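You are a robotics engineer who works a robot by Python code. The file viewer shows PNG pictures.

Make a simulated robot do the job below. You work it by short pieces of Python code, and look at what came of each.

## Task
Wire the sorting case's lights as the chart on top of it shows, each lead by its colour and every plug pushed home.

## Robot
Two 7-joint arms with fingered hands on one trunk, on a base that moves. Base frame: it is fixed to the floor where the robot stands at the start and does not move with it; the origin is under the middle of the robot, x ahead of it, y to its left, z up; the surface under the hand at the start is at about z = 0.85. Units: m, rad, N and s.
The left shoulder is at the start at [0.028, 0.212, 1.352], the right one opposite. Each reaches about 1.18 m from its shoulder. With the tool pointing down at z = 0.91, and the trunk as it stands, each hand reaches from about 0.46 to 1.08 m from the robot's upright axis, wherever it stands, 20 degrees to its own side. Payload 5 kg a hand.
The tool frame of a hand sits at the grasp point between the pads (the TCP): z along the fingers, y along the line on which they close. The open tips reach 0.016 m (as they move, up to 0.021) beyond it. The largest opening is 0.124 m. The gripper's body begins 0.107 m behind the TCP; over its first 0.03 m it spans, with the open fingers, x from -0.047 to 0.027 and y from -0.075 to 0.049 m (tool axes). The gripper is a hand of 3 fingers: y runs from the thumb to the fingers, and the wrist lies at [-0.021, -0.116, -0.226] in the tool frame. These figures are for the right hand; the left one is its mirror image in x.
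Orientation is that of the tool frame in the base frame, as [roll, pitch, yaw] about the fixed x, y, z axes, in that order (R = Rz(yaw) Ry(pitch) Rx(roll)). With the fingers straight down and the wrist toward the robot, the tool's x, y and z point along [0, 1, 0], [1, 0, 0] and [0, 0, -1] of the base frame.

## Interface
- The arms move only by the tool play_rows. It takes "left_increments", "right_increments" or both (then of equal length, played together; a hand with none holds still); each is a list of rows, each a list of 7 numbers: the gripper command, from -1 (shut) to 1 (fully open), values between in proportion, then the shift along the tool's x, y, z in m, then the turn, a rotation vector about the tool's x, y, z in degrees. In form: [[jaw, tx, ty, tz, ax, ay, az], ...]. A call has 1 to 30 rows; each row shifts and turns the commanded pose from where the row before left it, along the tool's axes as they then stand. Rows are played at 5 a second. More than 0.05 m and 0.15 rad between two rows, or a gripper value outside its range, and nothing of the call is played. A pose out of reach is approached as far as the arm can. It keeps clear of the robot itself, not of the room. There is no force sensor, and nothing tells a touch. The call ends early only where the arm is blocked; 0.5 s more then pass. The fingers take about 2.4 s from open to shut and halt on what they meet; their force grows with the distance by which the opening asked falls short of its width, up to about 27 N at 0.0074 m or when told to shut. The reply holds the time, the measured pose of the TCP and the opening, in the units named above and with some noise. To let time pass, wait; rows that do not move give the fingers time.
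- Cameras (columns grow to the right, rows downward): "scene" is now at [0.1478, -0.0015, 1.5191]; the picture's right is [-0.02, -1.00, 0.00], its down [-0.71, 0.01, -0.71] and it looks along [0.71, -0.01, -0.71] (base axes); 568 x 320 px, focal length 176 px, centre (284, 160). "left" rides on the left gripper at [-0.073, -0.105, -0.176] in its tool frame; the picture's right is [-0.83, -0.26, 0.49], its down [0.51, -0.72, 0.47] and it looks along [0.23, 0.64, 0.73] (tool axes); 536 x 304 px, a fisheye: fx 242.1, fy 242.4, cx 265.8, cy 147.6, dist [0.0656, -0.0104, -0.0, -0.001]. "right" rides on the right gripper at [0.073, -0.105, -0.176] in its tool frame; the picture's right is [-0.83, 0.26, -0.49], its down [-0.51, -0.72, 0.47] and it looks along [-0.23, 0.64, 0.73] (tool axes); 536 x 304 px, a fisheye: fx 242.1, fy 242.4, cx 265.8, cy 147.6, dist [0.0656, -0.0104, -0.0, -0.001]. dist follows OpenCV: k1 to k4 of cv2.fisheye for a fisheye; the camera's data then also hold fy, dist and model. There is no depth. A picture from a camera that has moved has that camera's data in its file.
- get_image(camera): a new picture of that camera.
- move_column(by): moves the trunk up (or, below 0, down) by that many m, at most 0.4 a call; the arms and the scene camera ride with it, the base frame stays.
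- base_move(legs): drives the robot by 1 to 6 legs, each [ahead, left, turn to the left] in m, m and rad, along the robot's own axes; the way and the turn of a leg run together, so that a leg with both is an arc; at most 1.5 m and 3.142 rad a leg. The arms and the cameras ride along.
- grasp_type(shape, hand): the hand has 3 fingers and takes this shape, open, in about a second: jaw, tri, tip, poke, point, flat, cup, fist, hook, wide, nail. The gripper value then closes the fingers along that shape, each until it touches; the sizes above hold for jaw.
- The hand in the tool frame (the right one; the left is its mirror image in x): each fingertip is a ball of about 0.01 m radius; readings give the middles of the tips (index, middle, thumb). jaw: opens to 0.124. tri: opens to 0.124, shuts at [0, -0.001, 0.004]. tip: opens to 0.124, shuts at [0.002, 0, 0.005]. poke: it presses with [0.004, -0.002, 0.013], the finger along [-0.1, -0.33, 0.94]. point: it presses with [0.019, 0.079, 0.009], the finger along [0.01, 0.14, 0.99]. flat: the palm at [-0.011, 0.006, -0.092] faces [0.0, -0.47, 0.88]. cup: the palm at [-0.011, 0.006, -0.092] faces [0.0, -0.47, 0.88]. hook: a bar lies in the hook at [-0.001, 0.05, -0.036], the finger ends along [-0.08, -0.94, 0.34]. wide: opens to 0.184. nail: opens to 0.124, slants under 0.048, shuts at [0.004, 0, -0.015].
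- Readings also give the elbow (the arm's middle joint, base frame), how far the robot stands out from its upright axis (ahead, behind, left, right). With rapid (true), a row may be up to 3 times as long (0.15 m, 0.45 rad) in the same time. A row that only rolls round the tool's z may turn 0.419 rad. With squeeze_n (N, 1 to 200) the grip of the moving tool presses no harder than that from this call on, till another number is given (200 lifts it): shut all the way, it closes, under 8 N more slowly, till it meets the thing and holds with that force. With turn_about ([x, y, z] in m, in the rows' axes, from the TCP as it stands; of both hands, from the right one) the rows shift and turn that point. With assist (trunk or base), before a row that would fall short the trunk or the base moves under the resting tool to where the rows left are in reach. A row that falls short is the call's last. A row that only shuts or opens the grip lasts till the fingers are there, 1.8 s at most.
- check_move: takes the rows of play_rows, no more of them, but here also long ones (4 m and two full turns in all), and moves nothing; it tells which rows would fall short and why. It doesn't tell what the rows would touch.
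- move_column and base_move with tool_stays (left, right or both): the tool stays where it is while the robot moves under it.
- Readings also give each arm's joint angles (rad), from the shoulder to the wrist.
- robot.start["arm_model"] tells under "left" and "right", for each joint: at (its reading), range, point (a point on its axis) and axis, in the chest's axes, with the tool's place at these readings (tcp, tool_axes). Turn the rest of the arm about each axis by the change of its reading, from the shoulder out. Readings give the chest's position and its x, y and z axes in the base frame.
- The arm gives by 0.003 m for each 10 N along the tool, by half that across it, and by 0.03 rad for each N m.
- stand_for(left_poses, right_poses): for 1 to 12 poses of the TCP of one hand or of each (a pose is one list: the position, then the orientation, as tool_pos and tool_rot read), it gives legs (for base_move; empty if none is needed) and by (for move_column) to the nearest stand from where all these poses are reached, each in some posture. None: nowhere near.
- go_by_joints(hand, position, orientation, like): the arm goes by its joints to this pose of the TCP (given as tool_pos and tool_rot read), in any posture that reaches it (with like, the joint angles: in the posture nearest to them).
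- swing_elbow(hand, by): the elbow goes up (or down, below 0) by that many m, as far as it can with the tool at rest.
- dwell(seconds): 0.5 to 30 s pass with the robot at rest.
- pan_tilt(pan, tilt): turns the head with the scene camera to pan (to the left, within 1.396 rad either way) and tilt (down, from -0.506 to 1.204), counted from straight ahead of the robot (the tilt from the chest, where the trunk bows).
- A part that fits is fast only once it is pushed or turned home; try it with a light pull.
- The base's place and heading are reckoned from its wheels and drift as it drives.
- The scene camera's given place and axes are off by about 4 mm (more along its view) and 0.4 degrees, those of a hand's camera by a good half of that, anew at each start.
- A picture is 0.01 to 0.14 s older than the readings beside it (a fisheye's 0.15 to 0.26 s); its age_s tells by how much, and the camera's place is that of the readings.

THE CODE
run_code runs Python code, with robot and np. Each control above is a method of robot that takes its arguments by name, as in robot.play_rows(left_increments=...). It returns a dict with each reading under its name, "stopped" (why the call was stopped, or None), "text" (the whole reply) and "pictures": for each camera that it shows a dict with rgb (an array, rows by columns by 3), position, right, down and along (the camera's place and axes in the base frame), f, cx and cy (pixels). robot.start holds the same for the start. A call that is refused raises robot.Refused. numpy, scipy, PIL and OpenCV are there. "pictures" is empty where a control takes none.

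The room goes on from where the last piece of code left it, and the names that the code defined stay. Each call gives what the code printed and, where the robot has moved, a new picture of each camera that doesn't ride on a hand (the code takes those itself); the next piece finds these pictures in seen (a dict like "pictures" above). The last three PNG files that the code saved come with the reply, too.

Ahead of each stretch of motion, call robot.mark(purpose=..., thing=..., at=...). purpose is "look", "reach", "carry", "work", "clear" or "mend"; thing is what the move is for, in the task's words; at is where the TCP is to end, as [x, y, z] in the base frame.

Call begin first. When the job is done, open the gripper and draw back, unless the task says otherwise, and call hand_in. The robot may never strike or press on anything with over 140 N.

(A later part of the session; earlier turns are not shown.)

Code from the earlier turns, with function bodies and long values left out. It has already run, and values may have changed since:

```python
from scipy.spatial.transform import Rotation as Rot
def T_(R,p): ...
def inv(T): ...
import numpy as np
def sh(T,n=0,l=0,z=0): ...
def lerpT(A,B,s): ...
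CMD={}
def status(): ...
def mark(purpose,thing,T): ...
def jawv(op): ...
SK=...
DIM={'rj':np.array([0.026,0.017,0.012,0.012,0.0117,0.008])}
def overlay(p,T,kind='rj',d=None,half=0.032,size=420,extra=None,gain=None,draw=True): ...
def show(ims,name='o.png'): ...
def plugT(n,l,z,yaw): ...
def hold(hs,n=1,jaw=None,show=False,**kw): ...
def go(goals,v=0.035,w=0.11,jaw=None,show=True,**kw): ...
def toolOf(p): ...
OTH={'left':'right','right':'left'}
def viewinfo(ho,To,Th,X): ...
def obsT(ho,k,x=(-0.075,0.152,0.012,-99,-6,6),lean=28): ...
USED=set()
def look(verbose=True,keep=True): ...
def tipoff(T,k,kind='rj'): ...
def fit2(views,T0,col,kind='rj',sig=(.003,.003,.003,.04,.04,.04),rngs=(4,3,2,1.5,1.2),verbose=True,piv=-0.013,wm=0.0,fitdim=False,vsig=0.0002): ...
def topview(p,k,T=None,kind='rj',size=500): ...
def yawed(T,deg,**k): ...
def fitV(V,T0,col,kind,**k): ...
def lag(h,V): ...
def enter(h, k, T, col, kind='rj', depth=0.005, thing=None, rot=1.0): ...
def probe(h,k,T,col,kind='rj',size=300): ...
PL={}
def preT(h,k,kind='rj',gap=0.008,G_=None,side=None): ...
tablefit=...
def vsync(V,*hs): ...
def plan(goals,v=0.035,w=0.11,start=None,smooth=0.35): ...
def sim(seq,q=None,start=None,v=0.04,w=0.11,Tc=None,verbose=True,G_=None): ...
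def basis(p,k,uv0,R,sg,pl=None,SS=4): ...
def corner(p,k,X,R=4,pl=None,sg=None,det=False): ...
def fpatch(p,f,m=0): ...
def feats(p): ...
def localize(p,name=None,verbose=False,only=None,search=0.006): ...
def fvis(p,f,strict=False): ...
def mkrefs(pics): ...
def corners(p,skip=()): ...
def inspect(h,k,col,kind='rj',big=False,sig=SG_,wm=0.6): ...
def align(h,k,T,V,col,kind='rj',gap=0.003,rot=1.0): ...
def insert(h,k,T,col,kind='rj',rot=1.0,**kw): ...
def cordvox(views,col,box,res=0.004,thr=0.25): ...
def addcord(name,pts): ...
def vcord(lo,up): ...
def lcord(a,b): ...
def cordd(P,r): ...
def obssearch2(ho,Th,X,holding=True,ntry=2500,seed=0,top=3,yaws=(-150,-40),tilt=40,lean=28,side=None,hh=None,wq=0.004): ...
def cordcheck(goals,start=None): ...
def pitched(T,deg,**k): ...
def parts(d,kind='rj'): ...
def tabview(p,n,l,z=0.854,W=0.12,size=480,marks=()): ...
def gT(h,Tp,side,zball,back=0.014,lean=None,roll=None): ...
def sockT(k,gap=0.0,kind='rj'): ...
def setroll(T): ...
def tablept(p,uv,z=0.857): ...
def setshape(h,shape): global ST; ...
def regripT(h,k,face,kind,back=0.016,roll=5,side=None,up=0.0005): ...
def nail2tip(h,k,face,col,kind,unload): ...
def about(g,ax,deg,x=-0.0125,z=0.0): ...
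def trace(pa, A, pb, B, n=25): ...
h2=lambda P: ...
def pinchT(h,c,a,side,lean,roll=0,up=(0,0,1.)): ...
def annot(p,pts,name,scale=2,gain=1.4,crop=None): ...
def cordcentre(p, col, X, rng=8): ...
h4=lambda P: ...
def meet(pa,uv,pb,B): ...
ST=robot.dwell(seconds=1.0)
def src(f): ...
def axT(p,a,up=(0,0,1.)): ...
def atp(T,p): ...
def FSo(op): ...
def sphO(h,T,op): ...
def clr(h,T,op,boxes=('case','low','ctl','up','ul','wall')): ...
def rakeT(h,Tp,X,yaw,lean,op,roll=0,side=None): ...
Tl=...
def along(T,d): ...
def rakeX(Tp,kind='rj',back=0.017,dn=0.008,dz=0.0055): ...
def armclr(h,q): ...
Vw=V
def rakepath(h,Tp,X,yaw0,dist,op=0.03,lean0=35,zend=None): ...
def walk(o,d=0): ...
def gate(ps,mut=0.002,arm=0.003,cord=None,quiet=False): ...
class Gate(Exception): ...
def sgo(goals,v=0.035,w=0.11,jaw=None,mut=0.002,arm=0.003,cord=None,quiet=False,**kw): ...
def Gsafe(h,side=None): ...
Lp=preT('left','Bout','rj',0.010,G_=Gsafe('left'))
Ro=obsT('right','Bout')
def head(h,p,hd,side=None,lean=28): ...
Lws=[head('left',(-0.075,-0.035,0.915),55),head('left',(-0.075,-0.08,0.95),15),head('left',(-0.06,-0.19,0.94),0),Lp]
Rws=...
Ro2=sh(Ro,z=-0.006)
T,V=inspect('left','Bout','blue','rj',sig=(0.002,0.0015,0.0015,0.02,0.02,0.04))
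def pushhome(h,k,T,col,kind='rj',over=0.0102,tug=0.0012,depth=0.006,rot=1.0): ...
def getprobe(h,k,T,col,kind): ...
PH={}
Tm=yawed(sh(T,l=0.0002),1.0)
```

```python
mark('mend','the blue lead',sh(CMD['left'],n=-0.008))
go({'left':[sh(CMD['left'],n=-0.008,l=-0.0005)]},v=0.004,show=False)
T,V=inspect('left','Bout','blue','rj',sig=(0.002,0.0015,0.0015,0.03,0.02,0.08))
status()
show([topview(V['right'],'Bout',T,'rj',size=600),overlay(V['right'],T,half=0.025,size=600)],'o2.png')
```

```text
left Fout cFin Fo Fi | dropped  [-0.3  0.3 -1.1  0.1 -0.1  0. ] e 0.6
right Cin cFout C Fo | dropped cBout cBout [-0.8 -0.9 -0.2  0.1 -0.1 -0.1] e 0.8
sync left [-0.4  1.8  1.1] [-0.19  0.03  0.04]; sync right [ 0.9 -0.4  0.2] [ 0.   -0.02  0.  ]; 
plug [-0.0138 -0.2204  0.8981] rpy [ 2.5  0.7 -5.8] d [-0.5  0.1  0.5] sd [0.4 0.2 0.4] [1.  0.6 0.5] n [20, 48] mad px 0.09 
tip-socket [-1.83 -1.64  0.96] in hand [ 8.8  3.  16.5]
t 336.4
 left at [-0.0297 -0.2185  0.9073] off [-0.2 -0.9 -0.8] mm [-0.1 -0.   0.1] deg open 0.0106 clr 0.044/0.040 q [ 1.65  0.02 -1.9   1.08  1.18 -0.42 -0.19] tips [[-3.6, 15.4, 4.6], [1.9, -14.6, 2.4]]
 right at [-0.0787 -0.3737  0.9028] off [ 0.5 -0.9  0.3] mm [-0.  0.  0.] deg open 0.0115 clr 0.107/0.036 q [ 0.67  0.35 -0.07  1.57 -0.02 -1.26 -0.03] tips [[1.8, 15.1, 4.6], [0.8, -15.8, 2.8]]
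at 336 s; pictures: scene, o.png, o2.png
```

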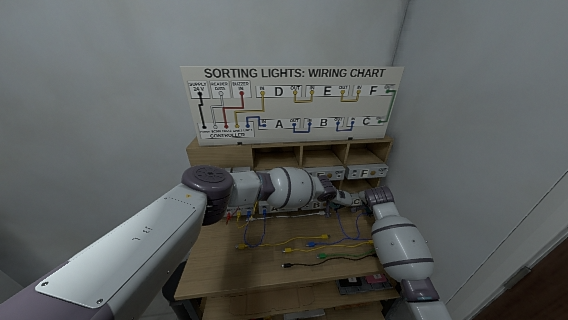

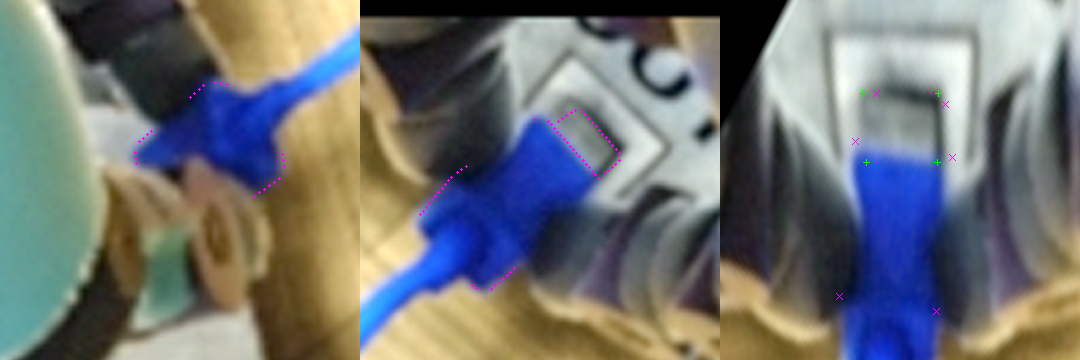

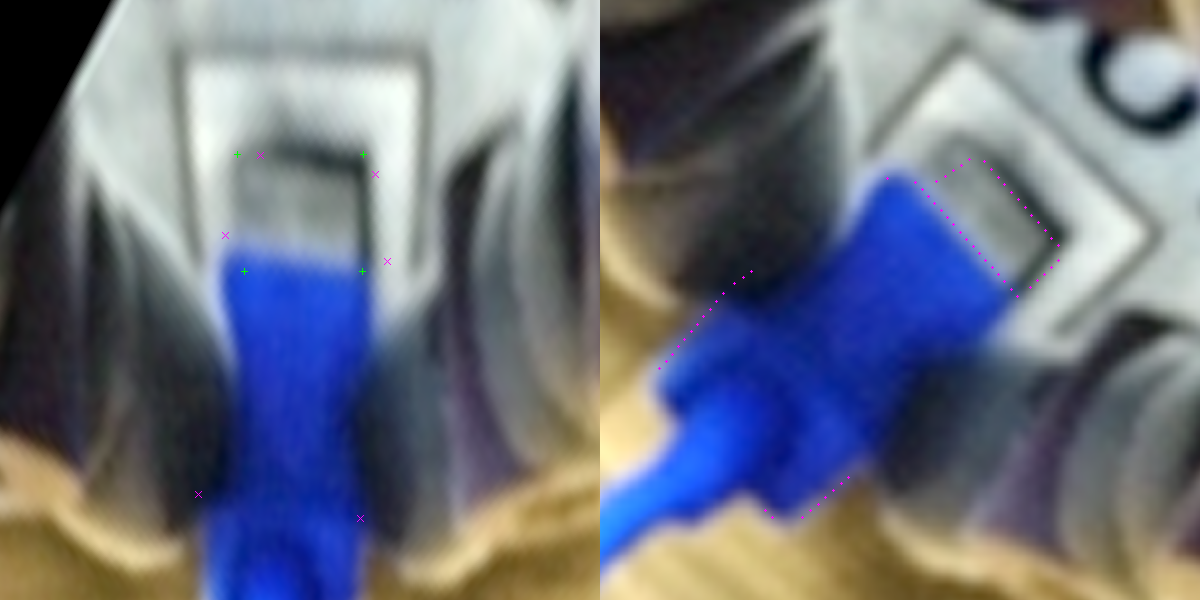

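```python
def tipT(k,dn,dl,dz,roll,pitch,yaw,kind='rj'):
    R=Rot.from_euler('xyz',[roll,pitch,yaw],degrees=True).as_matrix()
    tip=np.array([dn*1e-3,SK[k][0]+dl*1e-3,SK[k][1]+dz*1e-3])
    return T_(R,tip-R[:,0]*DIM[kind][3])
Tm=tipT('Bout',-1.8,0.45,0.8,1.5,0.5,-3.0)
Tgt=tipT('Bout',-0.8,0,0,0,0,0)
H=Tgt@inv(Tm)@CMD['left']
mark('work','the blue lead',sh(H,n=0.005))
go({'left':[H,sh(H,n=0.0048)]},v=0.002,w=0.03,show=False)
V=look(verbose=False,keep=False);print(lag('left',V))
Te=fitV(V,sh(Tgt,n=0.003),'blue','rj',sig=(0.002,0.001,0.001,0.02,0.02,0.04),wm=0.6);print(tipoff(Te,'Bout'))
show([topview(V['right'],'Bout',Te,'rj',size=500),overlay(V['right'],Te,half=0.025,size=500,draw=False)],'o2.png');status()
```

```text
[-1.3 -0.5 -0.7]
plug [-0.0098 -0.22    0.8968] rpy [ 0.  -0.9  5. ] d [ 0.  -1.2 -0.4] sd [0.5 0.2 0.4] [0.8 0.6 0.5] n [17, 56] mad px 0.10 
[2.13 0.98 0.02]
t 338.3
 left at [-0.0249 -0.2203  0.9068] off [-1.1 -1.1 -0.3] mm [-0.1 -0.1  0. ] deg open 0.0102 clr 0.046/0.035 q [ 1.63  0.02 -1.87  1.08  1.06 -0.42 -0.07] tips [[-3.6, 16.4, 6.1], [-1.4, -14.6, 2.6]]
 right at [-0.0789 -0.3737  0.903 ] off [ 0.3 -1.   0.5] mm [-0.  0.  0.] deg open 0.0122 clr 0.107/0.037 q [ 0.67  0.35 -0.07  1.57 -0.02 -1.26 -0.03] tips [[2.4, 15.0, 4.9], [-0.1, -15.5, 2.6]]
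at 341 s; pictures: scene, o2.png
```

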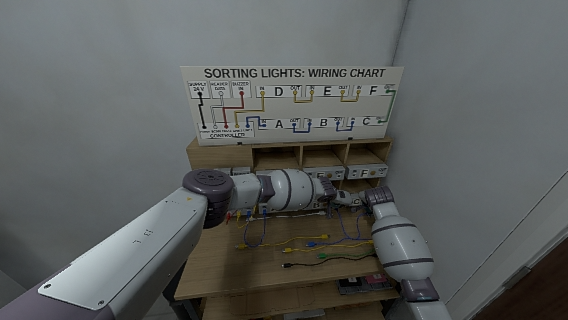

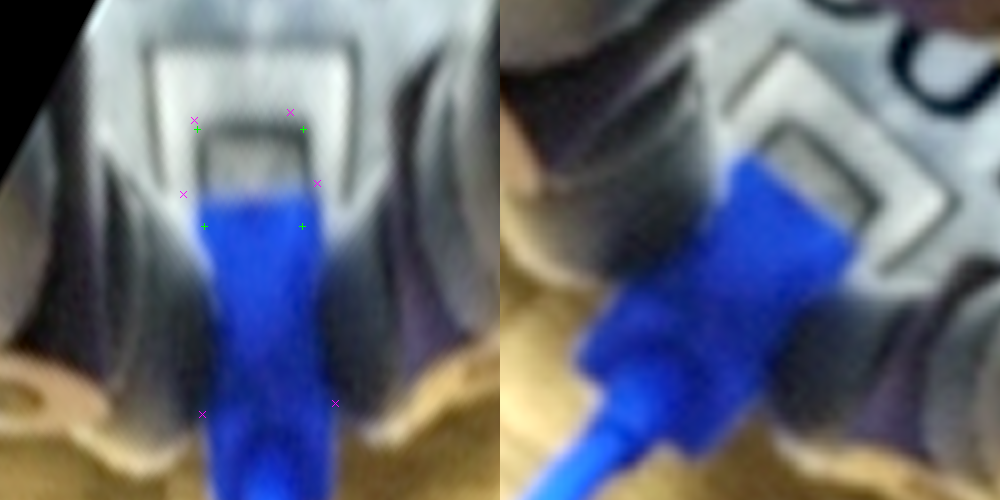

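```python
A=sh(CMD['left'],n=0.004,l=0.0009)
go({'left':[A,sh(A,n=0.014,z=-0.0024)]},v=0.003,show=False,squeeze_n=200)
T1,im,V1=getprobe('left','Bout',tipT('Bout',11.5,0,0,0,0,0),'blue','rj');show([im])
```

```text
face [-0.6 -1.7  0. ] rpy [ 0.1 -0.   3.5] lag [-7.8 -2.3  2.6] read [-6.7 -3.2  3. ] inhand [ 6.3  1.4 15.4]
at 343 s; pictures: scene, o.png
```

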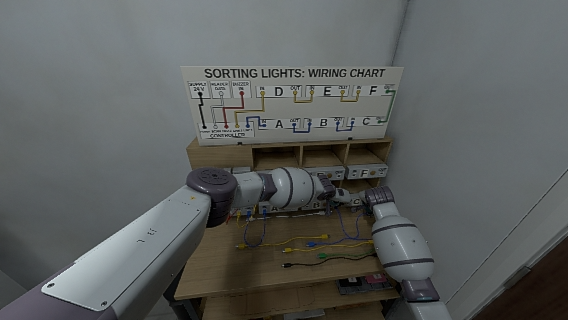

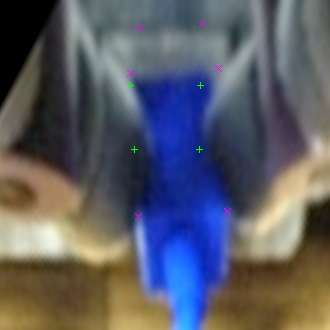

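```python
go({'left':[sh(CMD['left'],n=0.0025,l=0.0022,z=-0.0006)]},v=0.003,show=False)
T1,im2,V1=getprobe('left','Bout',tipT('Bout',11.8,0,0,0,0,1),'blue','rj');show([im,im2,overlay(V1['left'],T1,half=0.03,size=330)]);status()
```

```text
face [-0.4 -1.5 -0. ] rpy [-0.8 -0.1  2.3] lag [-10.2  -3.8   3.1] read [-9.  -3.8  2.9] inhand [ 6.4  1.9 15.4]
t 343.9
 left at [-0.0124 -0.22    0.907 ] off [-9.  -3.8  2.9] mm [-0.4 -0.4  0.2] deg open 0.0088 clr 0.032/0.023 q [ 1.64  0.01 -1.89  1.02  1.18 -0.39 -0.16] tips [[-2.7, 14.4, 6.1], [-2.5, -13.7, 3.0]]
 right at [-0.0808 -0.3727  0.9058] off [-1.6  0.   3.3] mm [-0.2  0.   0. ] deg open 0.0121 clr 0.110/0.040 q [ 0.68  0.35 -0.07  1.57 -0.02 -1.26 -0.03] tips [[2.4, 15.0, 4.9], [-0.1, -15.5, 2.6]]
at 344 s; pictures: scene, o.png
```

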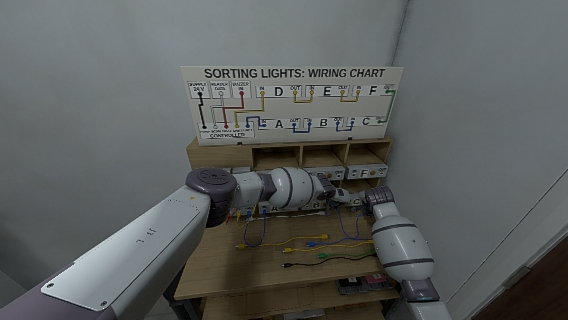

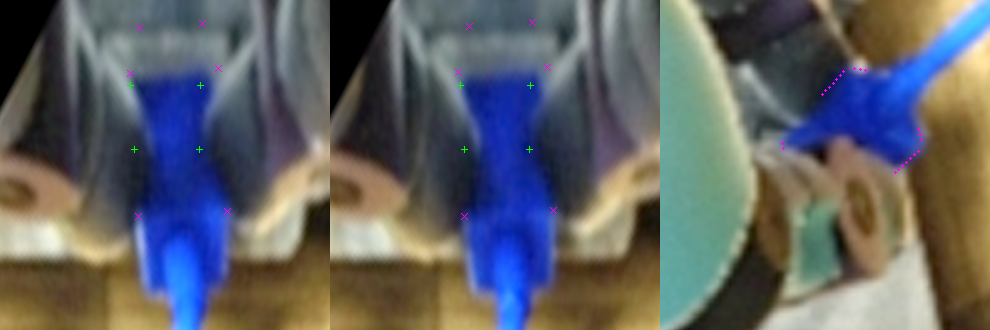

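```python
go({'left':[sh(CMD['left'],n=-0.0118,l=-0.0028,z=0.003)]},v=0.005,show=False)
T1,im3,V1=getprobe('left','Bout',tipT('Bout',11.8,0,0,0,0,1),'blue','rj');show([im2,im3]);status()
```

```text
face [-0.5 -0.6  0. ] rpy [0.8 0.1 1.6] lag [-0.1 -0.5 -0.2] read [-0.3 -0.9 -0.9] inhand [ 7.9  1.6 15.8]
t 345.0
 left at [-0.0155 -0.2198  0.9062] off [-0.3 -0.9 -0.9] mm [-0.2 -0.2 -0. ] deg open 0.0083 clr 0.035/0.024 q [ 1.64  0.01 -1.89  1.05  1.12 -0.4  -0.11] tips [[-2.7, 14.4, 6.1], [-1.5, -14.5, 3.0]]
 right at [-0.0779 -0.3721  0.9033] off [1.3 0.7 0.8] mm [-0.1  0.  -0.1] deg open 0.0121 clr 0.108/0.036 q [ 0.68  0.35 -0.07  1.57 -0.02 -1.26 -0.03] tips [[2.4, 15.0, 4.9], [-0.1, -15.5, 2.6]]
at 346 s; pictures: scene, o.png
```

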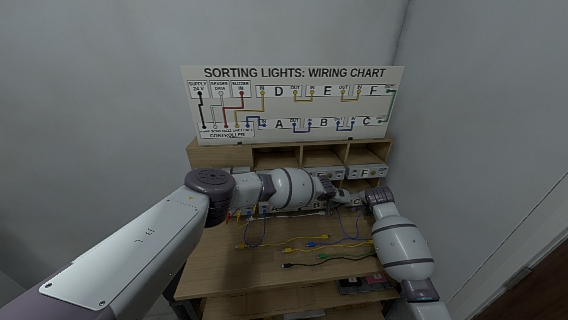

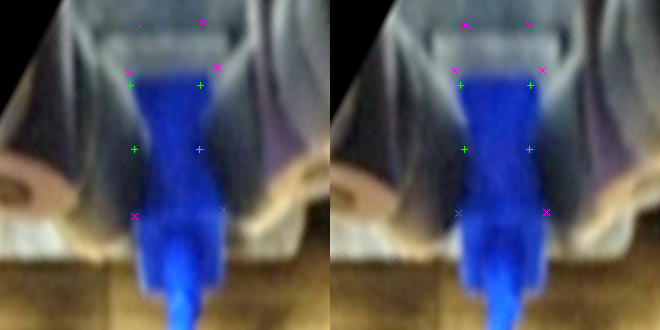

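```python
def tugopen(h,k,col,kind='rj',tug=0.002,op=None):
    go({h:[sh(CMD[h],n=-tug)]},v=0.004,show=False)
    T1,im,V1=getprobe(h,k,tipT(k,DIM[kind][3]*1000-0.4,0,0,0,0,0,kind),col,kind)
    if T1[0,3]<-0.0018: show([im]);print('CAME OUT?');return False
    mark('clear','the %s lead'%col,sh(CMD[h],n=-0.012,z=0.03))
    hold([h],1,jaw={h:jawv(DIM[kind][1]+0.012 if op is None else op)})
    T2,im2,V2=getprobe(h,k,T1,col,kind);show([im,im2]);USED.add(k);PH.update(T=T2,V=V2);return True
ok=tugopen('left','Bout','blue')
Rp=preT('right','Cin','rj',0.007,G_=Gsafe('right'));Lo=sh(obsT('left','Cin'),z=-0.008)
print(viewinfo('left',Lo,Rp,np.array([-0.005,SK['Cin'][0],0.897])))
L0=CMD['left'].copy()
Lws=[sh(L0,n=-0.012,z=0.03),head('left',(-0.06,-0.17,0.945),25),head('left',(-0.085,-0.14,0.925),70),Lo]
Rws=[head('right',(-0.085,-0.365,0.91),-70),head('right',(-0.07,-0.33,0.912),-25),sh(Rp,n=-0.008,z=0.001),Rp]
gate(plan({'left':Lws,'right':Rws},0.03,0.11));sim([{'left':Lws,'right':Rws}]);
```

```text
face [-0.5 -0.4 -0.3] rpy [ 0.9 -0.7  0.4] lag [ 1.1 -0.2 -0.6] read [ 0.7 -1.  -0.9] inhand [ 8.5  1.9 16.3]
face [-0.3 -0.3 -0.4] rpy [ 1.4 -1.7  0. ] lag [-0.9 -1.2  0. ] read [-0.  -1.7 -0.1] inhand [10.3  1.  17.8]
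{'uv': array([376.21568808,  32.20423985]), 'free': np.float64(32.20423889160156), 'los': np.float64(0.008684275179503945), 'dist': np.float64(0.21366231395220986), 'dir': array([-0.79642879,  0.00709507,  0.6046907 ])}
rows 33 {'left': [0.039, 0.028, 0.21, 0.0], 'right': [0.011, 0.037, 0.628, 0.0]} mut 0.025 cord {'left': 0.098, 'right': 0.366} OK
 n 32 l arm 0.039 hand 0.028 lim 0.21 err 0.000 elb [-0.35  0.18  1.21]| r arm 0.011 hand 0.037 lim 0.63 err 0.000 elb [-0.56 -0.35  1.07]| mut 0.025 (32, 7, 5)
at 348 s; pictures: scene, o.png
```

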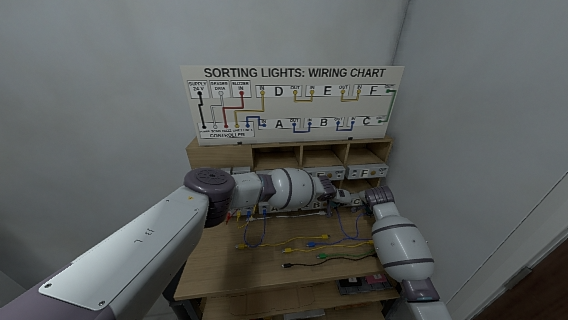

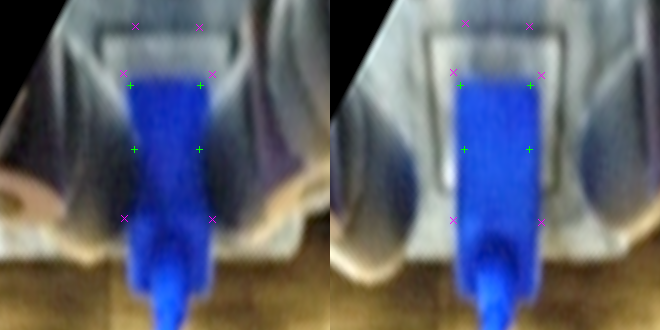

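```python
mark('carry','the blue lead',Rp)
sgo({'left':Lws,'right':Rws},v=0.03,jaw={'left':jawv(0.03)},quiet=True)
T,V=inspect('right','Cin','blue','rj',big=True)
T0=tipT('Bout',12,0,0,0,0,0);Tf=fit2([V['left'],V['right']],T0,'blue','rj',sig=(0.003,0.0003,0.0003,0.02,0.02,0.02),rngs=(3,2,1.5,1.2))
status()
```

```text
left cCin cCin cEin E Ei | dropped cCin [ 0.8  1.4 -0.7 -0.  -0.2  1.5] e 1.7
right Dout Ein E | dropped  [ 0.1  0.2  0.1 -0.2 -0.   0. ] e 0.7
sync left [-1.  -0.7 -1.1] [0.12 0.28 0.14]; sync right [-0.3  0.9  0.2] [-0.06 -0.01  0.17]; 
plug [-0.0196 -0.2957  0.8977] rpy [-1.7 -3.4  2.8] d [-0.3 -1.   0.3] sd [0.4 0.2 0.4] [0.8 0.6 0.4] n [65, 15] mad px 0.17 
tip-socket [-7.63  0.89  1.41] in hand [-9.2 -0.3 13.1]
plug [-0.0008 -0.2202  0.8967] rpy [ 0.6 -0.3  0.7] d [-0.8 -0.4 -0.3] sd [0.5 0.2 0.3] [1.  0.9 0.7] n [35, 0] mad px 0.08 
t 355.4
 left at [-0.0783 -0.1451  0.9005] off [ 1.7 -0.5  0.6] mm [-0.  -0.2 -0. ] deg open 0.0304 clr 0.128/0.036 q [ 1.43 -0.19 -1.58  0.94  0.44 -1.67  1.35] tips [[0.1, 25.3, 5.2], [0.4, -27.3, 4.2]]
 right at [-0.0334 -0.2957  0.9042] off [ 0.5 -0.4 -0.7] mm [-0.   0.  -0.1] deg open 0.0101 clr 0.011/0.039 q [ 0.96  0.56 -0.33  1.12  1.35 -1.38 -1.84] tips [[2.0, 14.7, 5.9], [1.9, -16.2, 3.5]]
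at 355 s; pictures: scene, o.png, l.png
```

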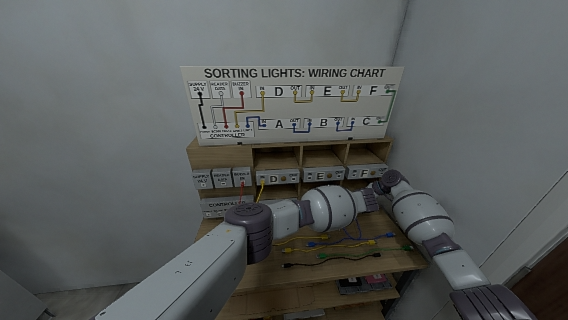

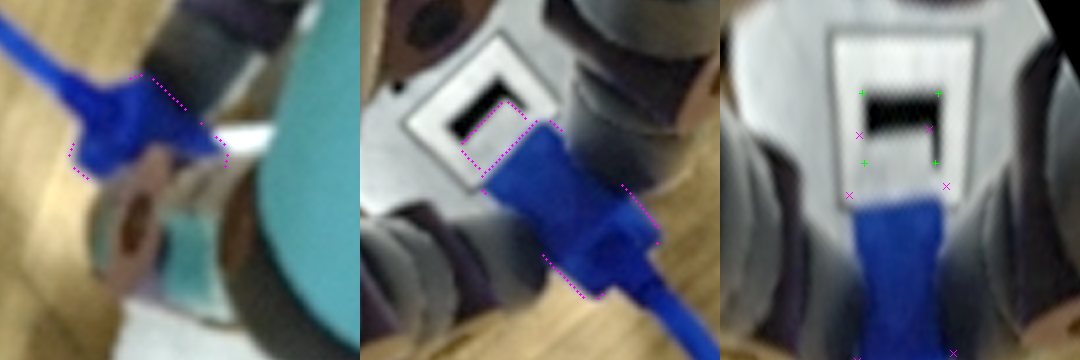

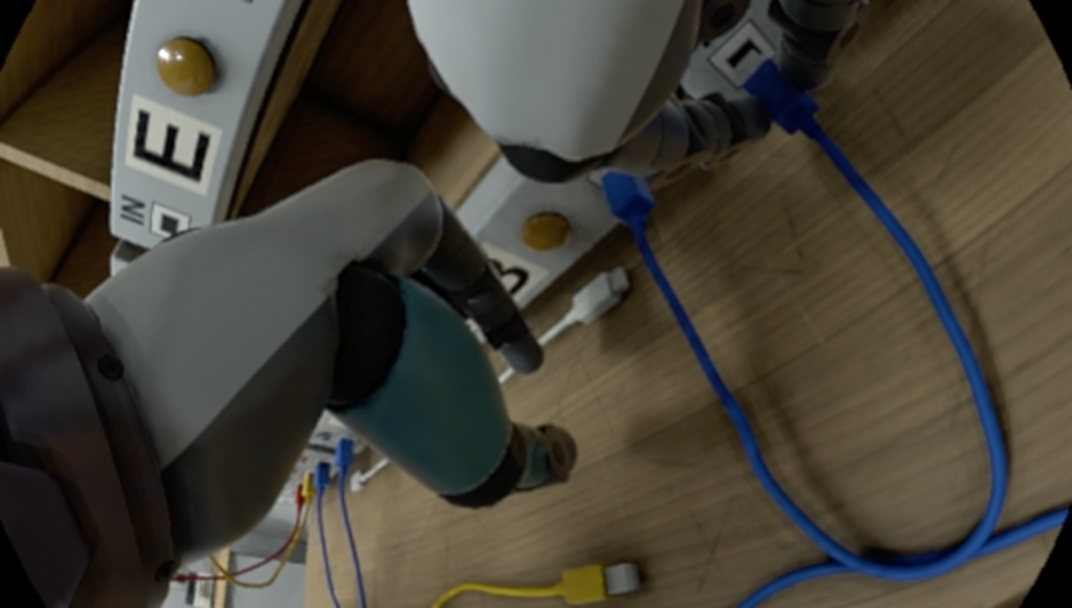

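```python
align('right','Cin',T,V,'blue','rj',gap=0.002,rot=0.7)
T,V=inspect('right','Cin','blue','rj',sig=(0.002,0.0015,0.0015,0.03,0.03,0.06))
show([topview(V['left'],'Cin',T,'rj',size=600),overlay(V['left'],T,half=0.025,size=600)],'o.png')
```

```text
left cCin cEin E Ei | dropped  [-0.3  1.  -0.7 -0.  -0.2  0.2] e 1.2
right Dout Ein cEout E Eo | dropped  [-0.1  0.9  0.4 -0.7 -0.3 -0.1] e 1.2
sync left [0.4 0.7 0.6] [-0.04  0.05 -0.02]; sync right [-0.3 -0.1 -0.4] [ 0.07 -0.17 -0.21]; 
plug [-0.0123 -0.2952  0.8951] rpy [-2.7 -2.   0.4] d [ 1.9  1.2 -1.6] sd [0.4 0.2 0.4] [0.9 0.9 0.4] n [50, 18] mad px 0.11 
tip-socket [-0.33  0.91 -1.48] in hand [-10.3   0.8  15.1]
at 356 s; pictures: scene, o.png
```

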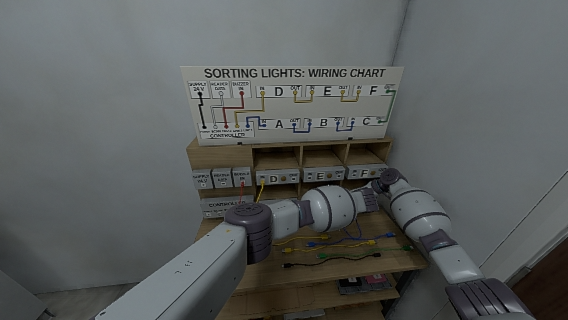

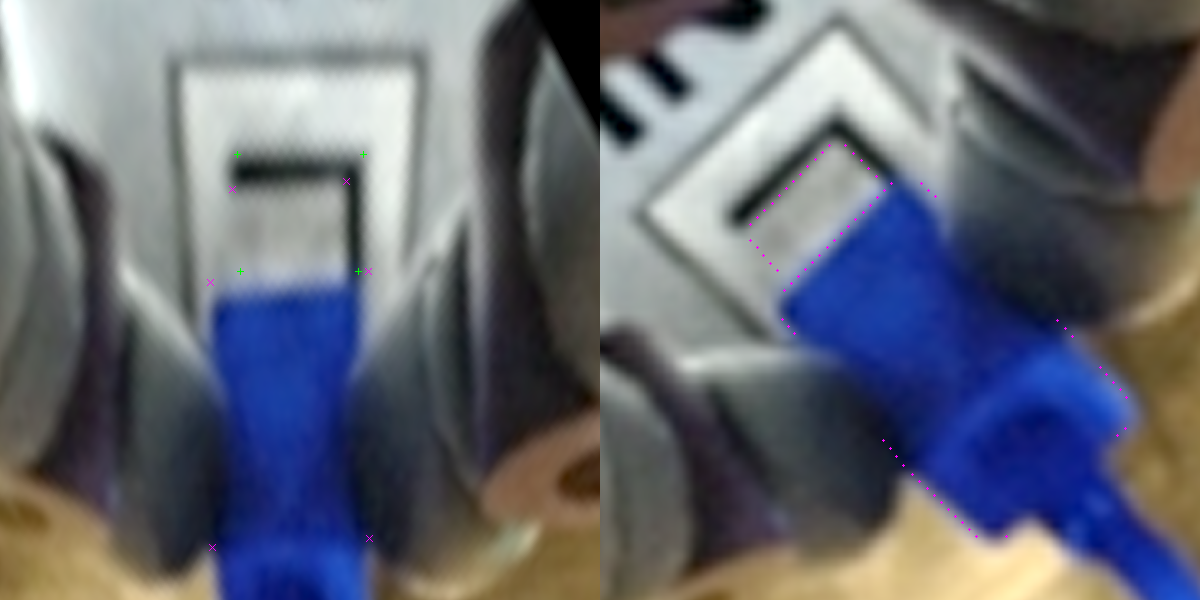

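```python
def nudge(h,k,est,col,kind='rj',depth=3.5,pre=-1.0,wm=0.6):
    Tm=tipT(k,*est,kind=kind);Tgt=tipT(k,pre,0,0,0,0,0,kind)
    H=Tgt@inv(Tm)@CMD[h]
    mark('work','the %s lead'%col,sh(H,n=(depth-pre)*1e-3))
    go({h:[H,sh(H,n=(depth-pre)*1e-3)]},v=0.0025,w=0.04,show=False)
    V=look(verbose=False,keep=False);print('lag',lag(h,V))
    Te=fitV(V,sh(Tgt,n=0.003),col,kind,sig=(0.002,0.001,0.001,0.02,0.02,0.04),wm=wm);print('tip',tipoff(Te,k,kind))
    show([topview(V[OTH[h]],k,Te,kind,size=500),overlay(V[OTH[h]],Te,kind,half=0.025,size=500,draw=False)],'o.png')
    return Te,V
Te,V=nudge('right','Cin',(-1.2,0.7,-1.0,-2.3,-2,0.4),'blue')
```

```text
lag [-0.7 -0.   0.9]
plug [-0.0096 -0.2967  0.8973] rpy [-0.7  1.6  0.5] d [ 0.4 -0.8  0.7] sd [0.4 0.2 0.4] [0.8 0.5 0.6] n [57, 19] mad px 0.09 
tip [ 2.38 -0.63  0.01]
at 358 s; pictures: scene, o.png
```

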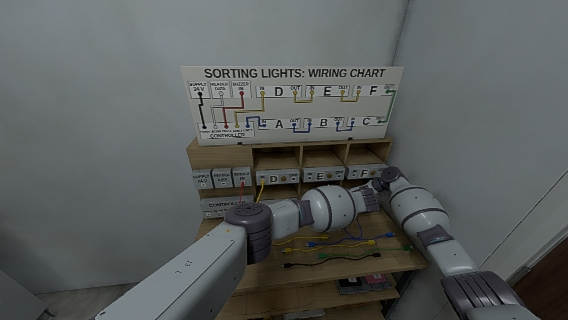

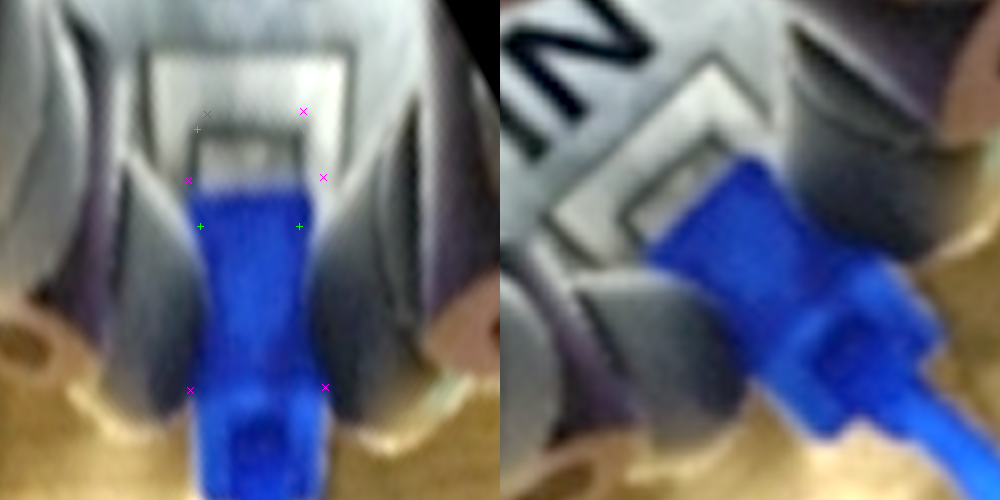

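```python
def push(h,k,Te,lagn,col,kind='rj',over=0.0105,dl=0.0):
    d=-Te[0,3]+over-lagn
    A=sh(CMD[h],n=0.004)
    go({h:[A,sh(CMD[h],n=d,z=-0.0027,l=dl)]},v=0.003,show=False,squeeze_n=200)
    T1,im,V1=getprobe(h,k,tipT(k,DIM[kind][3]*1000-0.4,0,0,0,0,0,kind),col,kind);show([im]);PH.update(T=T1,im=im,V=V1,lag=lag(h,V1));return T1
T1=push('right','Cin',Te,0.0007,'blue');status()
```

```text
face [-0.1  0.3  0.6] rpy [-0.8  1.1  1.4] lag [-7.8  0.7  3.8] read [-6.7  0.3  4.9] inhand [-6.7  0.1 13.4]
t 360.2
 left at [-0.0825 -0.144   0.902 ] off [-2.8 -0.   1.5] mm [-0.2 -0.3 -0.1] deg open 0.0304 clr 0.131/0.039 q [ 1.43 -0.19 -1.58  0.94  0.44 -1.67  1.35] tips [[0.1, 25.3, 5.2], [0.4, -27.3, 4.2]]
 right at [-0.0105 -0.2961  0.9083] off [-6.7  0.3  4.9] mm [-0.   0.4 -0. ] deg open 0.0107 clr 0.002/0.017 q [ 1.06  0.51 -0.35  0.93  1.35 -1.42 -1.84] tips [[5.6, 13.3, 4.7], [2.5, -15.0, 3.1]]
at 360 s; pictures: scene, o.png
```

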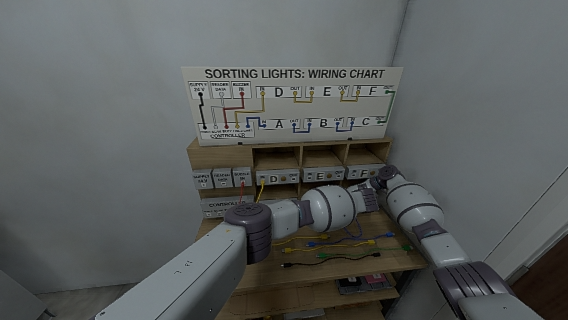

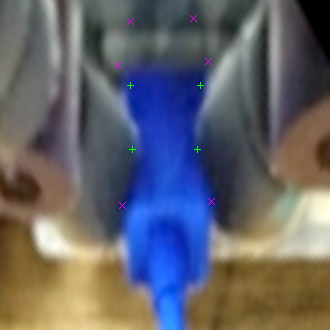

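```python
go({'right':[sh(CMD['right'],n=-0.009,z=0.0028)]},v=0.005,show=False)
ok=tugopen('right','Cin','blue',tug=0.0022);status()
V=PH['V']
Tw=fit2([V['left'],Vw['left'],Vw['right']],PL['whtR'],'white','hd',sig=(0.003,0.003,0.001,0.002,0.002,0.05),rngs=(4,3,2,1.5,1.2),fitdim=False)
show([overlay(V['left'],Tw,'hd'),overlay(Vw['left'],Tw,'hd'),overlay(V['left'],Tw,'hd',draw=False)],'o2.png')
```

```text
face [0.5 0.7 0. ] rpy [-1.3  0.5  1.4] lag [1.8 0.2 0.5] read [ 1.6 -1.1 -0.8] inhand [-8.5  1.  14.5]
face [ 0.6  0.7 -0.1] rpy [-1.1  0.3  0.9] lag [0.4 0.4 0.6] read [ 0.6 -0.5  0.7] inhand [-9.8  0.9 15.2]
t 362.9
 left at [-0.0795 -0.1443  0.9002] off [ 0.2 -0.3 -0.3] mm [-0. -0.  0.] deg open 0.0304 clr 0.128/0.035 q [ 1.43 -0.19 -1.58  0.94  0.44 -1.67  1.35] tips [[0.1, 25.3, 5.2], [0.4, -27.3, 4.2]]
 right at [-0.0144 -0.297   0.9069] off [ 0.6 -0.5  0.7] mm [ 0.1  0.  -0. ] deg open 0.0298 clr 0.004/0.020 q [ 1.04  0.52 -0.34  0.97  1.36 -1.42 -1.82] tips [[1.6, 24.6, 4.7], [-0.2, -24.6, 2.9]]
plug [-0.0162 -0.1683  0.8565] rpy [ -0.   -0.  -89.8] d [-0.1 -0.1 -0.4] sd [0.2 0.3 0.3] [0.1 0.1 0.9] n [24, 39, 5] mad px 0.16
at 363 s; pictures: scene, o.png, o2.png
```

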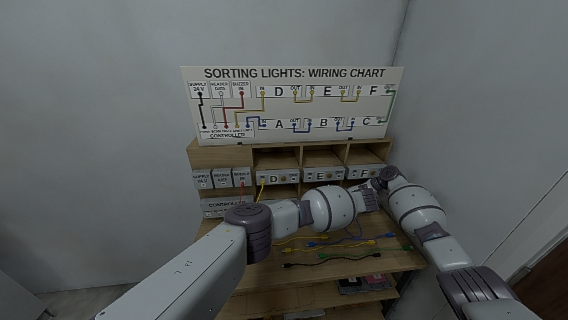

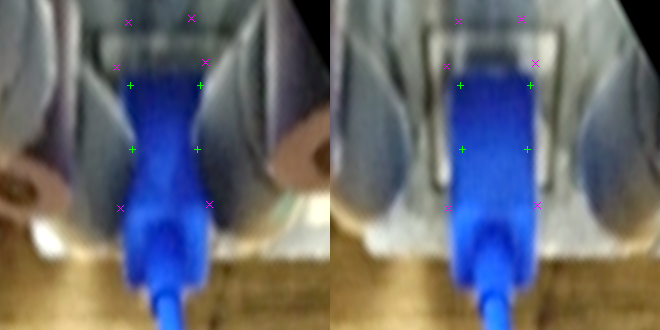

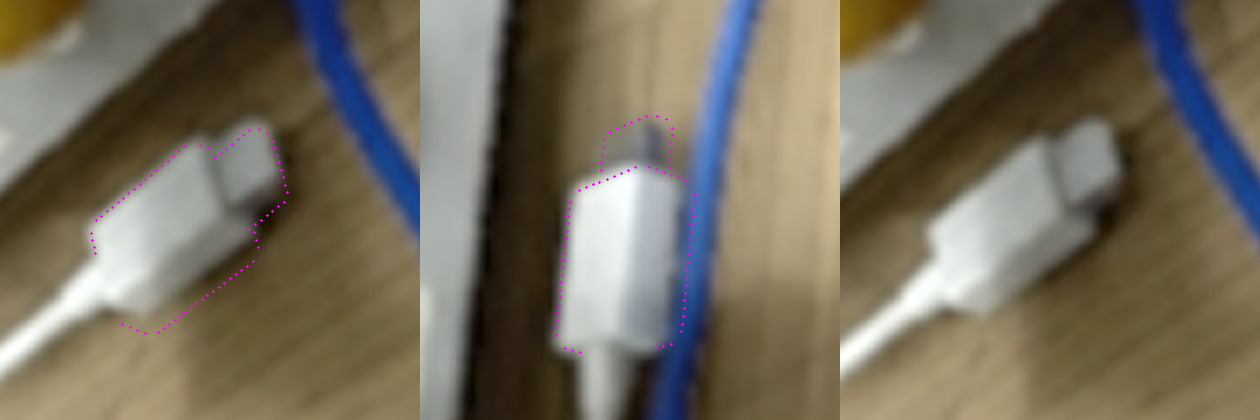

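```python
old=DIM['hd'].copy()
DIM['hd']=np.array([0.0255,0.0165,0.009,0.011,0.012,0.0045])
Tw0=plugT(-0.0145,-0.1683,0.8514+0.0045,-90)
views=[V['left'],Vw['left'],V1['right']]
o=fit2(views,Tw0,'white','hd',sig=(0.003,0.003,0.0005,0.002,0.002,0.05),rngs=(4,3,2,1.5,1.2,1.2),fitdim=True)
print(o if not isinstance(o,np.ndarray) else o.round(4),DIM['hd'])
Tw=o if isinstance(o,np.ndarray) else o[0]
dd=None if isinstance(o,np.ndarray) else o[1]
show([overlay(p,Tw,'hd',d=dd,half=0.026) for p in views],'o2.png')
show([overlay(p,Tw,'hd',half=0.026,draw=False) for p in views],'o3.png')
```

```text
plug [-0.0139 -0.1694  0.8564] rpy [  0.   -0.  -90.1] d [1.1 0.6 0.5] sd [0.2 0.3 0.3] [0.1 0.1 0.4] n [46, 55, 50] mad px 0.10 [27.5 16.  10.1 11.  12.   4.5]
(array([[-0.00189794,  0.9999982 , -0.0000459 , -0.01393398],
       [-0.9999982 , -0.00189794,  0.00008727, -0.16940798],
       [ 0.00008718,  0.00004607,  1.        ,  0.85641279],
       [ 0.        ,  0.        ,  0.        ,  1.        ]]), array([0.02746077, 0.01599699, 0.01013712, 0.011     , 0.012     , 0.0045    ])) [0.0255 0.0165 0.009  0.011  0.012  0.0045]
at 363 s; pictures: o2.png, o3.png
```

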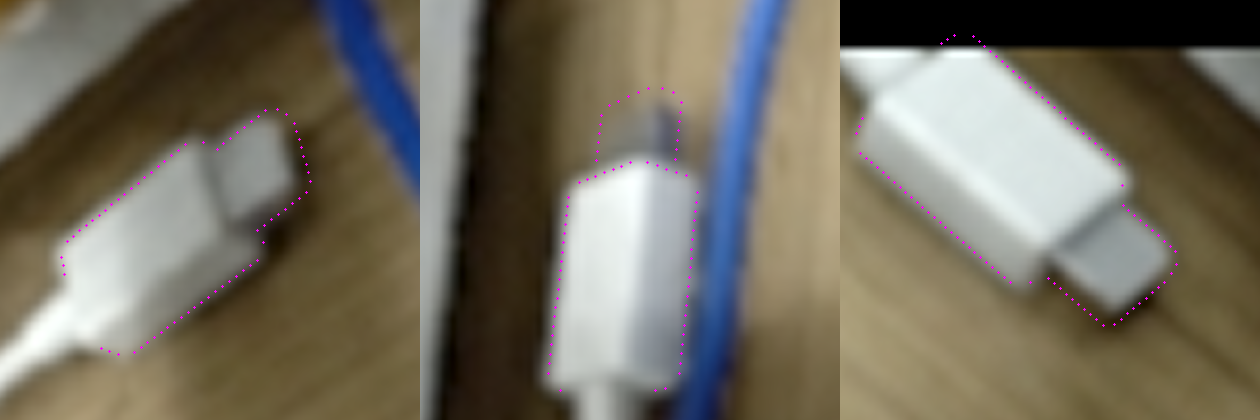

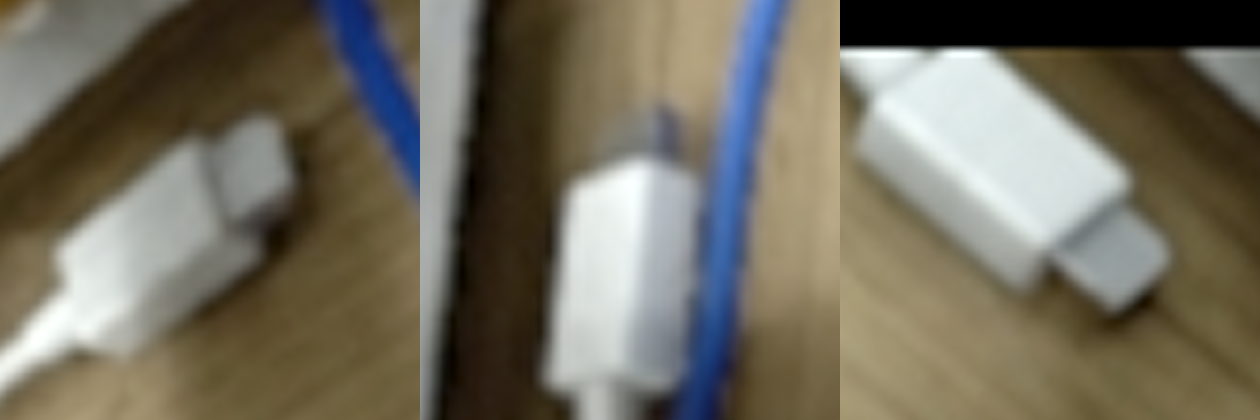

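```python
DIM['hd']=np.array([0.0272,0.016,0.010,0.010,0.0115,0.0045]);PL['whtR']=Tw
pts=[((640,240),0.896),((680,310),0.888),((725,395),0.875),((770,485),0.862),((840,555),0.858),((910,575),0.859),((980,540),0.857),((1000,460),0.86),((975,370),0.872),((920,260),0.885),((860,180),0.894)]
lp=np.array([tablept(V['left'],(u/2,v/2),z) for (u,v),z in pts]);print(lp.round(3))
addcord('b1',np.vstack([[-0.005,-0.22,0.897],[-0.025,-0.22,0.897],lp[:,:3] if lp.shape[1]==3 else np.c_[lp,[z for _,z in pts]],[-0.025,-0.296,0.897],[-0.005,-0.296,0.897]]))
def oriT(h,X,yaw,lean,roll,op):
    # y along +n, yawed; lean>0: fingers point toward +l
    R=np.stack([[0,1,0],[1,0,0],[0,0,-1]],1).astype(float)
    R=Rot.from_euler('z',yaw,degrees=True).as_matrix()@Rot.from_euler('y',-roll,degrees=True).as_matrix()@Rot.from_euler('x',lean,degrees=True).as_matrix()@R
    sx=-1 if h=='left' else 1
    return T_(R,np.array(X)-R@np.array([0.002*sx,op/2+0.0102,0.0055]))
print(oriT('left',(0,0,0),0,28,10,0.02).round(2),CMD['left'].round(2))
X=np.array([-0.0155,-0.153,0.871]);out=[]
for yaw in (-45,-30,-15,0,15,30):
  for lean in (-30,-15,0,15,28,38):
    for roll in (0,5,10,15,20):
      for op in (0.004,0.02):
        T=oriT('left',X,yaw,lean,roll,op);c=clr('left',T,op);P,r_=sphO('left',T,op)
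        cd=cordd(P,r_)-0.004
        thumb=(P[4:8,2]-r_[4:8]).min()-0.8514
        rot=np.degrees(Rot.from_matrix(CMD['left'][:3,:3].T@T[:3,:3]).magnitude())
        if thumb>0.002 and c[0]>0.004 and cd>0.004: out.append((rot,yaw,lean,roll,op,c[0],cd,thumb,P[4,0],P[4,1]))
out.sort()
for o in out[:16]:print(np.round(o,3))
```

```text
[[-0.042 -0.217  0.896]
 [-0.076 -0.22   0.888]
 [-0.109 -0.22   0.875]
 [-0.142 -0.221  0.862]
 [-0.172 -0.236  0.858]
 [-0.186 -0.256  0.859]
 [-0.184 -0.279  0.857]
 [-0.165 -0.293  0.86 ]
 [-0.141 -0.297  0.872]
 [-0.109 -0.299  0.885]
 [-0.081 -0.298  0.894]]
[[-0.08  0.98  0.15 -0.02]
 [ 0.88  0.    0.47 -0.  ]
 [ 0.46  0.17 -0.87  0.  ]
 [ 0.    0.    0.    1.  ]] [[-0.18  0.98  0.03 -0.08]
 [ 0.91  0.15  0.39 -0.14]
 [ 0.38  0.1  -0.92  0.9 ]
 [ 0.    0.    0.    1.  ]]
[ 39.976 -30.     38.     10.      0.02    0.005   0.02    0.004  -0.051  -0.132]
[ 40.109 -30.     38.     15.      0.004   0.005   0.021   0.005  -0.037  -0.14 ]
[ 40.468 -30.     28.     20.      0.004   0.005   0.032   0.003  -0.036  -0.14 ]
[ 40.833 -30.     38.     20.      0.004   0.006   0.022   0.003  -0.036  -0.14 ]
[ 53.192  30.    -30.     15.      0.004   0.005   0.035   0.003  -0.038  -0.163]
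[ 53.512  30.    -30.     10.      0.02    0.005   0.029   0.002  -0.052  -0.171]
[ 53.552 -45.     28.     10.      0.004   0.005   0.028   0.007  -0.033  -0.134]
[ 53.552 -45.     28.     10.      0.02    0.006   0.03    0.004  -0.044  -0.123]
[ 53.659 -45.     28.      5.      0.02    0.005   0.027   0.008  -0.044  -0.123]
[ 53.876 -45.     28.     15.      0.004   0.006   0.031   0.005  -0.032  -0.135]
[ 53.892 -45.     38.     15.      0.004   0.006   0.023   0.005  -0.033  -0.135]
[ 54.003 -45.     38.     10.      0.004   0.006   0.02    0.007  -0.033  -0.135]
[ 54.003 -45.     38.     10.      0.02    0.006   0.022   0.004  -0.044  -0.124]
[ 54.21  -45.     38.     20.      0.004   0.006   0.025   0.003  -0.032  -0.135]
[ 54.539 -45.     38.      5.      0.004   0.006   0.017   0.009  -0.033  -0.135]
[ 54.539 -45.     38.      5.      0.02    0.006   0.019   0.008  -0.044  -0.123]
at 363 s; pictures: none, as the robot has not moved
```

```python
X=np.array([-0.0155,-0.153,0.8708])
Dg=oriT('left',X,-42,34,6,0.025);print(clr('left',Dg,0.025))
Dh=sh(Dg,z=0.008,n=-0.003)
R0=CMD['right'].copy()
Rws=[sh(R0,n=-0.012,z=0.032),head('right',(-0.09,-0.33,0.96),-25),head('right',(-0.14,-0.37,0.965),-50)]
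Lws=[atp(lerpT(CMD['left'],Dh,0.8),(-0.062,-0.14,0.895)),Dh]
mark('reach','the white lead',Dg)
sgo({'left':Lws,'right':Rws},v=0.025,jaw={'left':jawv(0.025)})
V=look();vsync(V,'left','right');status()
Tw=tablefit('left',V,PL['whtR'],'white','hd')
Tl=toolOf(V['left']);print('tips',(np.array(ST['left_fingertips'])[[0,2]]@Tl[:3,:3].T+Tl[:3,3]).round(4))
show([overlay(V['left'],Tw,'hd',half=0.04)])
```

```text
(np.float64(0.00568798606756948), 1, np.float64(0.006419788196490361))
rows 20 {'left': [0.126, 0.018, 0.21, 0.0], 'right': [0.003, 0.02, 0.559, 0.0]} mut 0.016 cord {'left': 0.033, 'right': 0.007} GATE
Traceback (most recent call last):
  File "code186", line 9, in <module>
    sgo({'left':Lws,'right':Rws},v=0.025,jaw={'left':jawv(0.025)})
    ~~~^^^^^^^^^^^^^^^^^^^^^^^^^^^^^^^^^^^^^^^^^^^^^^^^^^^^^^^^^^^
  File "code167", line 22, in sgo
    if not gate(ps,mut,arm,cord,quiet): raise Gate()
                                        ^^^^^^^^^^^^
Gate
at 363 s; pictures: none, as the robot has not moved
```

```python
Rws=[yawed(sh(R0,n=-0.012,z=0.03),-8),head('right',(-0.09,-0.32,0.955),-40),head('right',(-0.14,-0.37,0.965),-62)]
sgo({'left':Lws,'right':Rws},v=0.025,jaw={'left':jawv(0.025)})
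V=look();vsync(V,'left','right');status()
Tw=tablefit('left',V,PL['whtR'],'white','hd')
Tl=toolOf(V['left']);print('tips',(np.array(ST['left_fingertips'])[[0,2]]@Tl[:3,:3].T+Tl[:3,3]).round(4))
show([overlay(V['left'],Tw,'hd',half=0.04)])
```

```text
rows 21 {'left': [0.126, 0.018, 0.21, 0.0], 'right': [0.003, 0.02, 0.587, 0.0]} mut 0.016 cord {'left': 0.033, 'right': 0.007} OK
left Eout Eo Ci | dropped  [-0.1  0.6 -0.9  0.1 -0.  -0.3] e 0.6
right Fin cEout cEout Fi Ci | dropped  [-0.  -2.2 -0.1  0.4  0.   0.1] e 1.3
sync left [ 0.4 -0.6 -0.1] [-0.3  -0.1  -0.13]; sync right [0.2 2.1 1. ] [-0.17 -0.27 -0.16]; 
t 367.2
 left at [-0.0354 -0.1394  0.8815] off [ 0.9 -0.3 -0.5] mm [-0. -0.  0.] deg open 0.0224 clr 0.126/0.017 q [ 1.44  0.04 -1.68  1.23  0.29 -1.15  0.79] tips [[-1.9, 22.0, 4.9], [1.3, -23.1, 3.9]]
 right at [-0.1406 -0.3705  0.9657] off [-0.8 -2.6 -0.3] mm [ 0.1 -0.   0. ] deg open 0.0299 clr 0.040/0.106 q [ 0.6   0.69 -0.14  1.79  0.61 -1.22 -0.51] tips [[1.6, 24.6, 4.7], [-0.2, -24.6, 2.9]]
plug [-0.0132 -0.1692  0.8564] rpy [ -0.   -0.  -90.4] d [-0.2  0.8 -0. ] sd [0.3 0.5 0.2] [0.1 0.1 1. ] n [43] mad px 0.19 
tips [[-0.0189 -0.1533  0.8793]
 [-0.051  -0.1215  0.877 ]]
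at 367 s; pictures: scene, o.png
```

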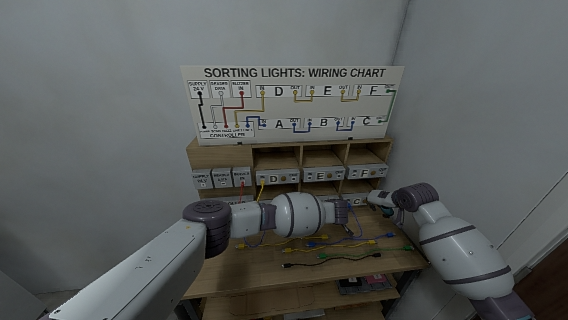

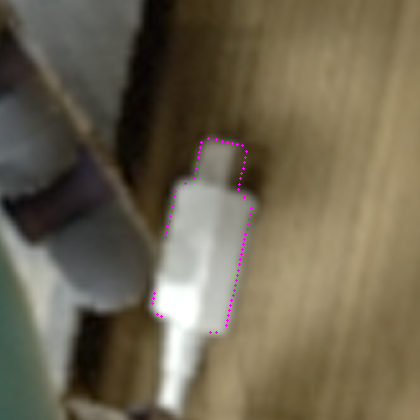

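```python
D0=sh(CMD['left'],n=0.0042,l=-0.0007,z=-0.0087)
mark('work','the white lead',sh(D0,n=-0.07))
go({'left':[sh(D0,z=0.004),D0]},v=0.004,show=False)
go({'left':[sh(D0,n=-0.02)]},v=0.006,show=False)
V=look(verbose=False,keep=False);print(lag('left',V));status()
Tw2=fit2([V['left']],sh(Tw,n=-0.018),'white','hd',sig=(0.005,0.005,0.0002,0.002,0.002,0.2),rngs=(6,4,3,2,1.5,1.2))
show([overlay(V['left'],Tw2,'hd',half=0.04)])
```

```text
[0.1 1.3 0.5]
t 369.9
 left at [-0.052  -0.1391  0.8722] off [ 0.1  0.8 -1.1] mm [ 0. -0. -0.] deg open 0.0238 clr 0.128/0.033 q [ 1.42  0.05 -1.68  1.26  0.26 -1.18  0.81] tips [[-1.8, 22.8, 4.7], [0.3, -23.5, 3.9]]
 right at [-0.1403 -0.3704  0.9659] off [-0.5 -2.6 -0.1] mm [ 0.1 -0.   0. ] deg open 0.0299 clr 0.039/0.105 q [ 0.6   0.69 -0.14  1.79  0.61 -1.22 -0.51] tips [[1.6, 24.6, 4.7], [-0.2, -24.6, 2.9]]
plug [-0.0158 -0.1693  0.8564] rpy [ -0.   -0.  -89.4] d [-0.  15.2  0.1] sd [0.3 0.7 0.2] [0.1 0.1 2.3] n [17] mad px 0.32
at 370 s; pictures: scene, o.png
```

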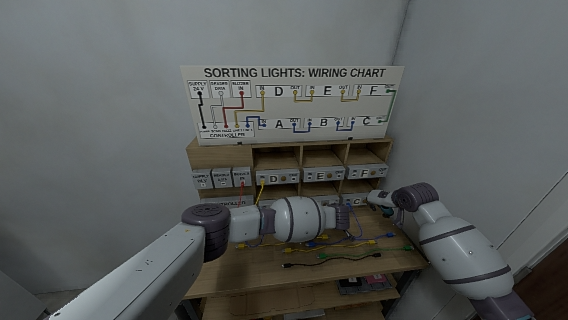

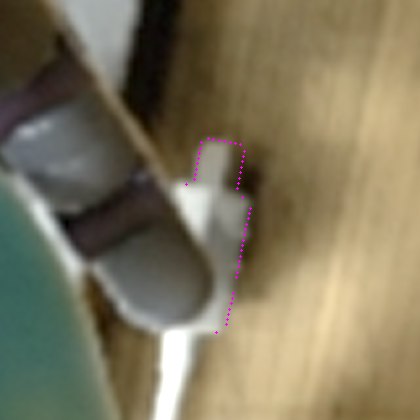

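```python
D1=sh(D0,z=-0.003,n=-0.0005)
mark('mend','the white lead',D1)
go({'left':[sh(D0,n=-0.008,z=0.002),sh(D0,z=0.001),D1]},v=0.006,show=False)
V=look(verbose=False,keep=False);print(lag('left',V));status()
Tl=toolOf(V['left']);print('tips',(np.array(ST['left_fingertips'])[[0,2]]@Tl[:3,:3].T+Tl[:3,3]).round(4))
show([overlay(V['left'],Tw,'hd',half=0.04)])
```

```text
[-0.4 -0.1  1. ]
t 371.5
 left at [-0.0325 -0.1404  0.8702] off [ 0.1 -0.5 -0.1] mm [-0.   0.2 -0. ] deg open 0.0224 clr 0.124/0.013 q [ 1.43  0.03 -1.68  1.2   0.28 -1.13  0.8 ] tips [[-2.0, 22.9, 5.3], [0.3, -23.5, 3.9]]
 right at [-0.1402 -0.3704  0.966 ] off [-0.4 -2.6  0. ] mm [ 0.1 -0.   0. ] deg open 0.0299 clr 0.039/0.105 q [ 0.6   0.69 -0.14  1.78  0.61 -1.22 -0.51] tips [[1.6, 24.6, 4.7], [-0.2, -24.6, 2.9]]
tips [[-0.0148 -0.1546  0.8684]
 [-0.0485 -0.1227  0.8657]]
at 371 s; pictures: scene, o.png
```

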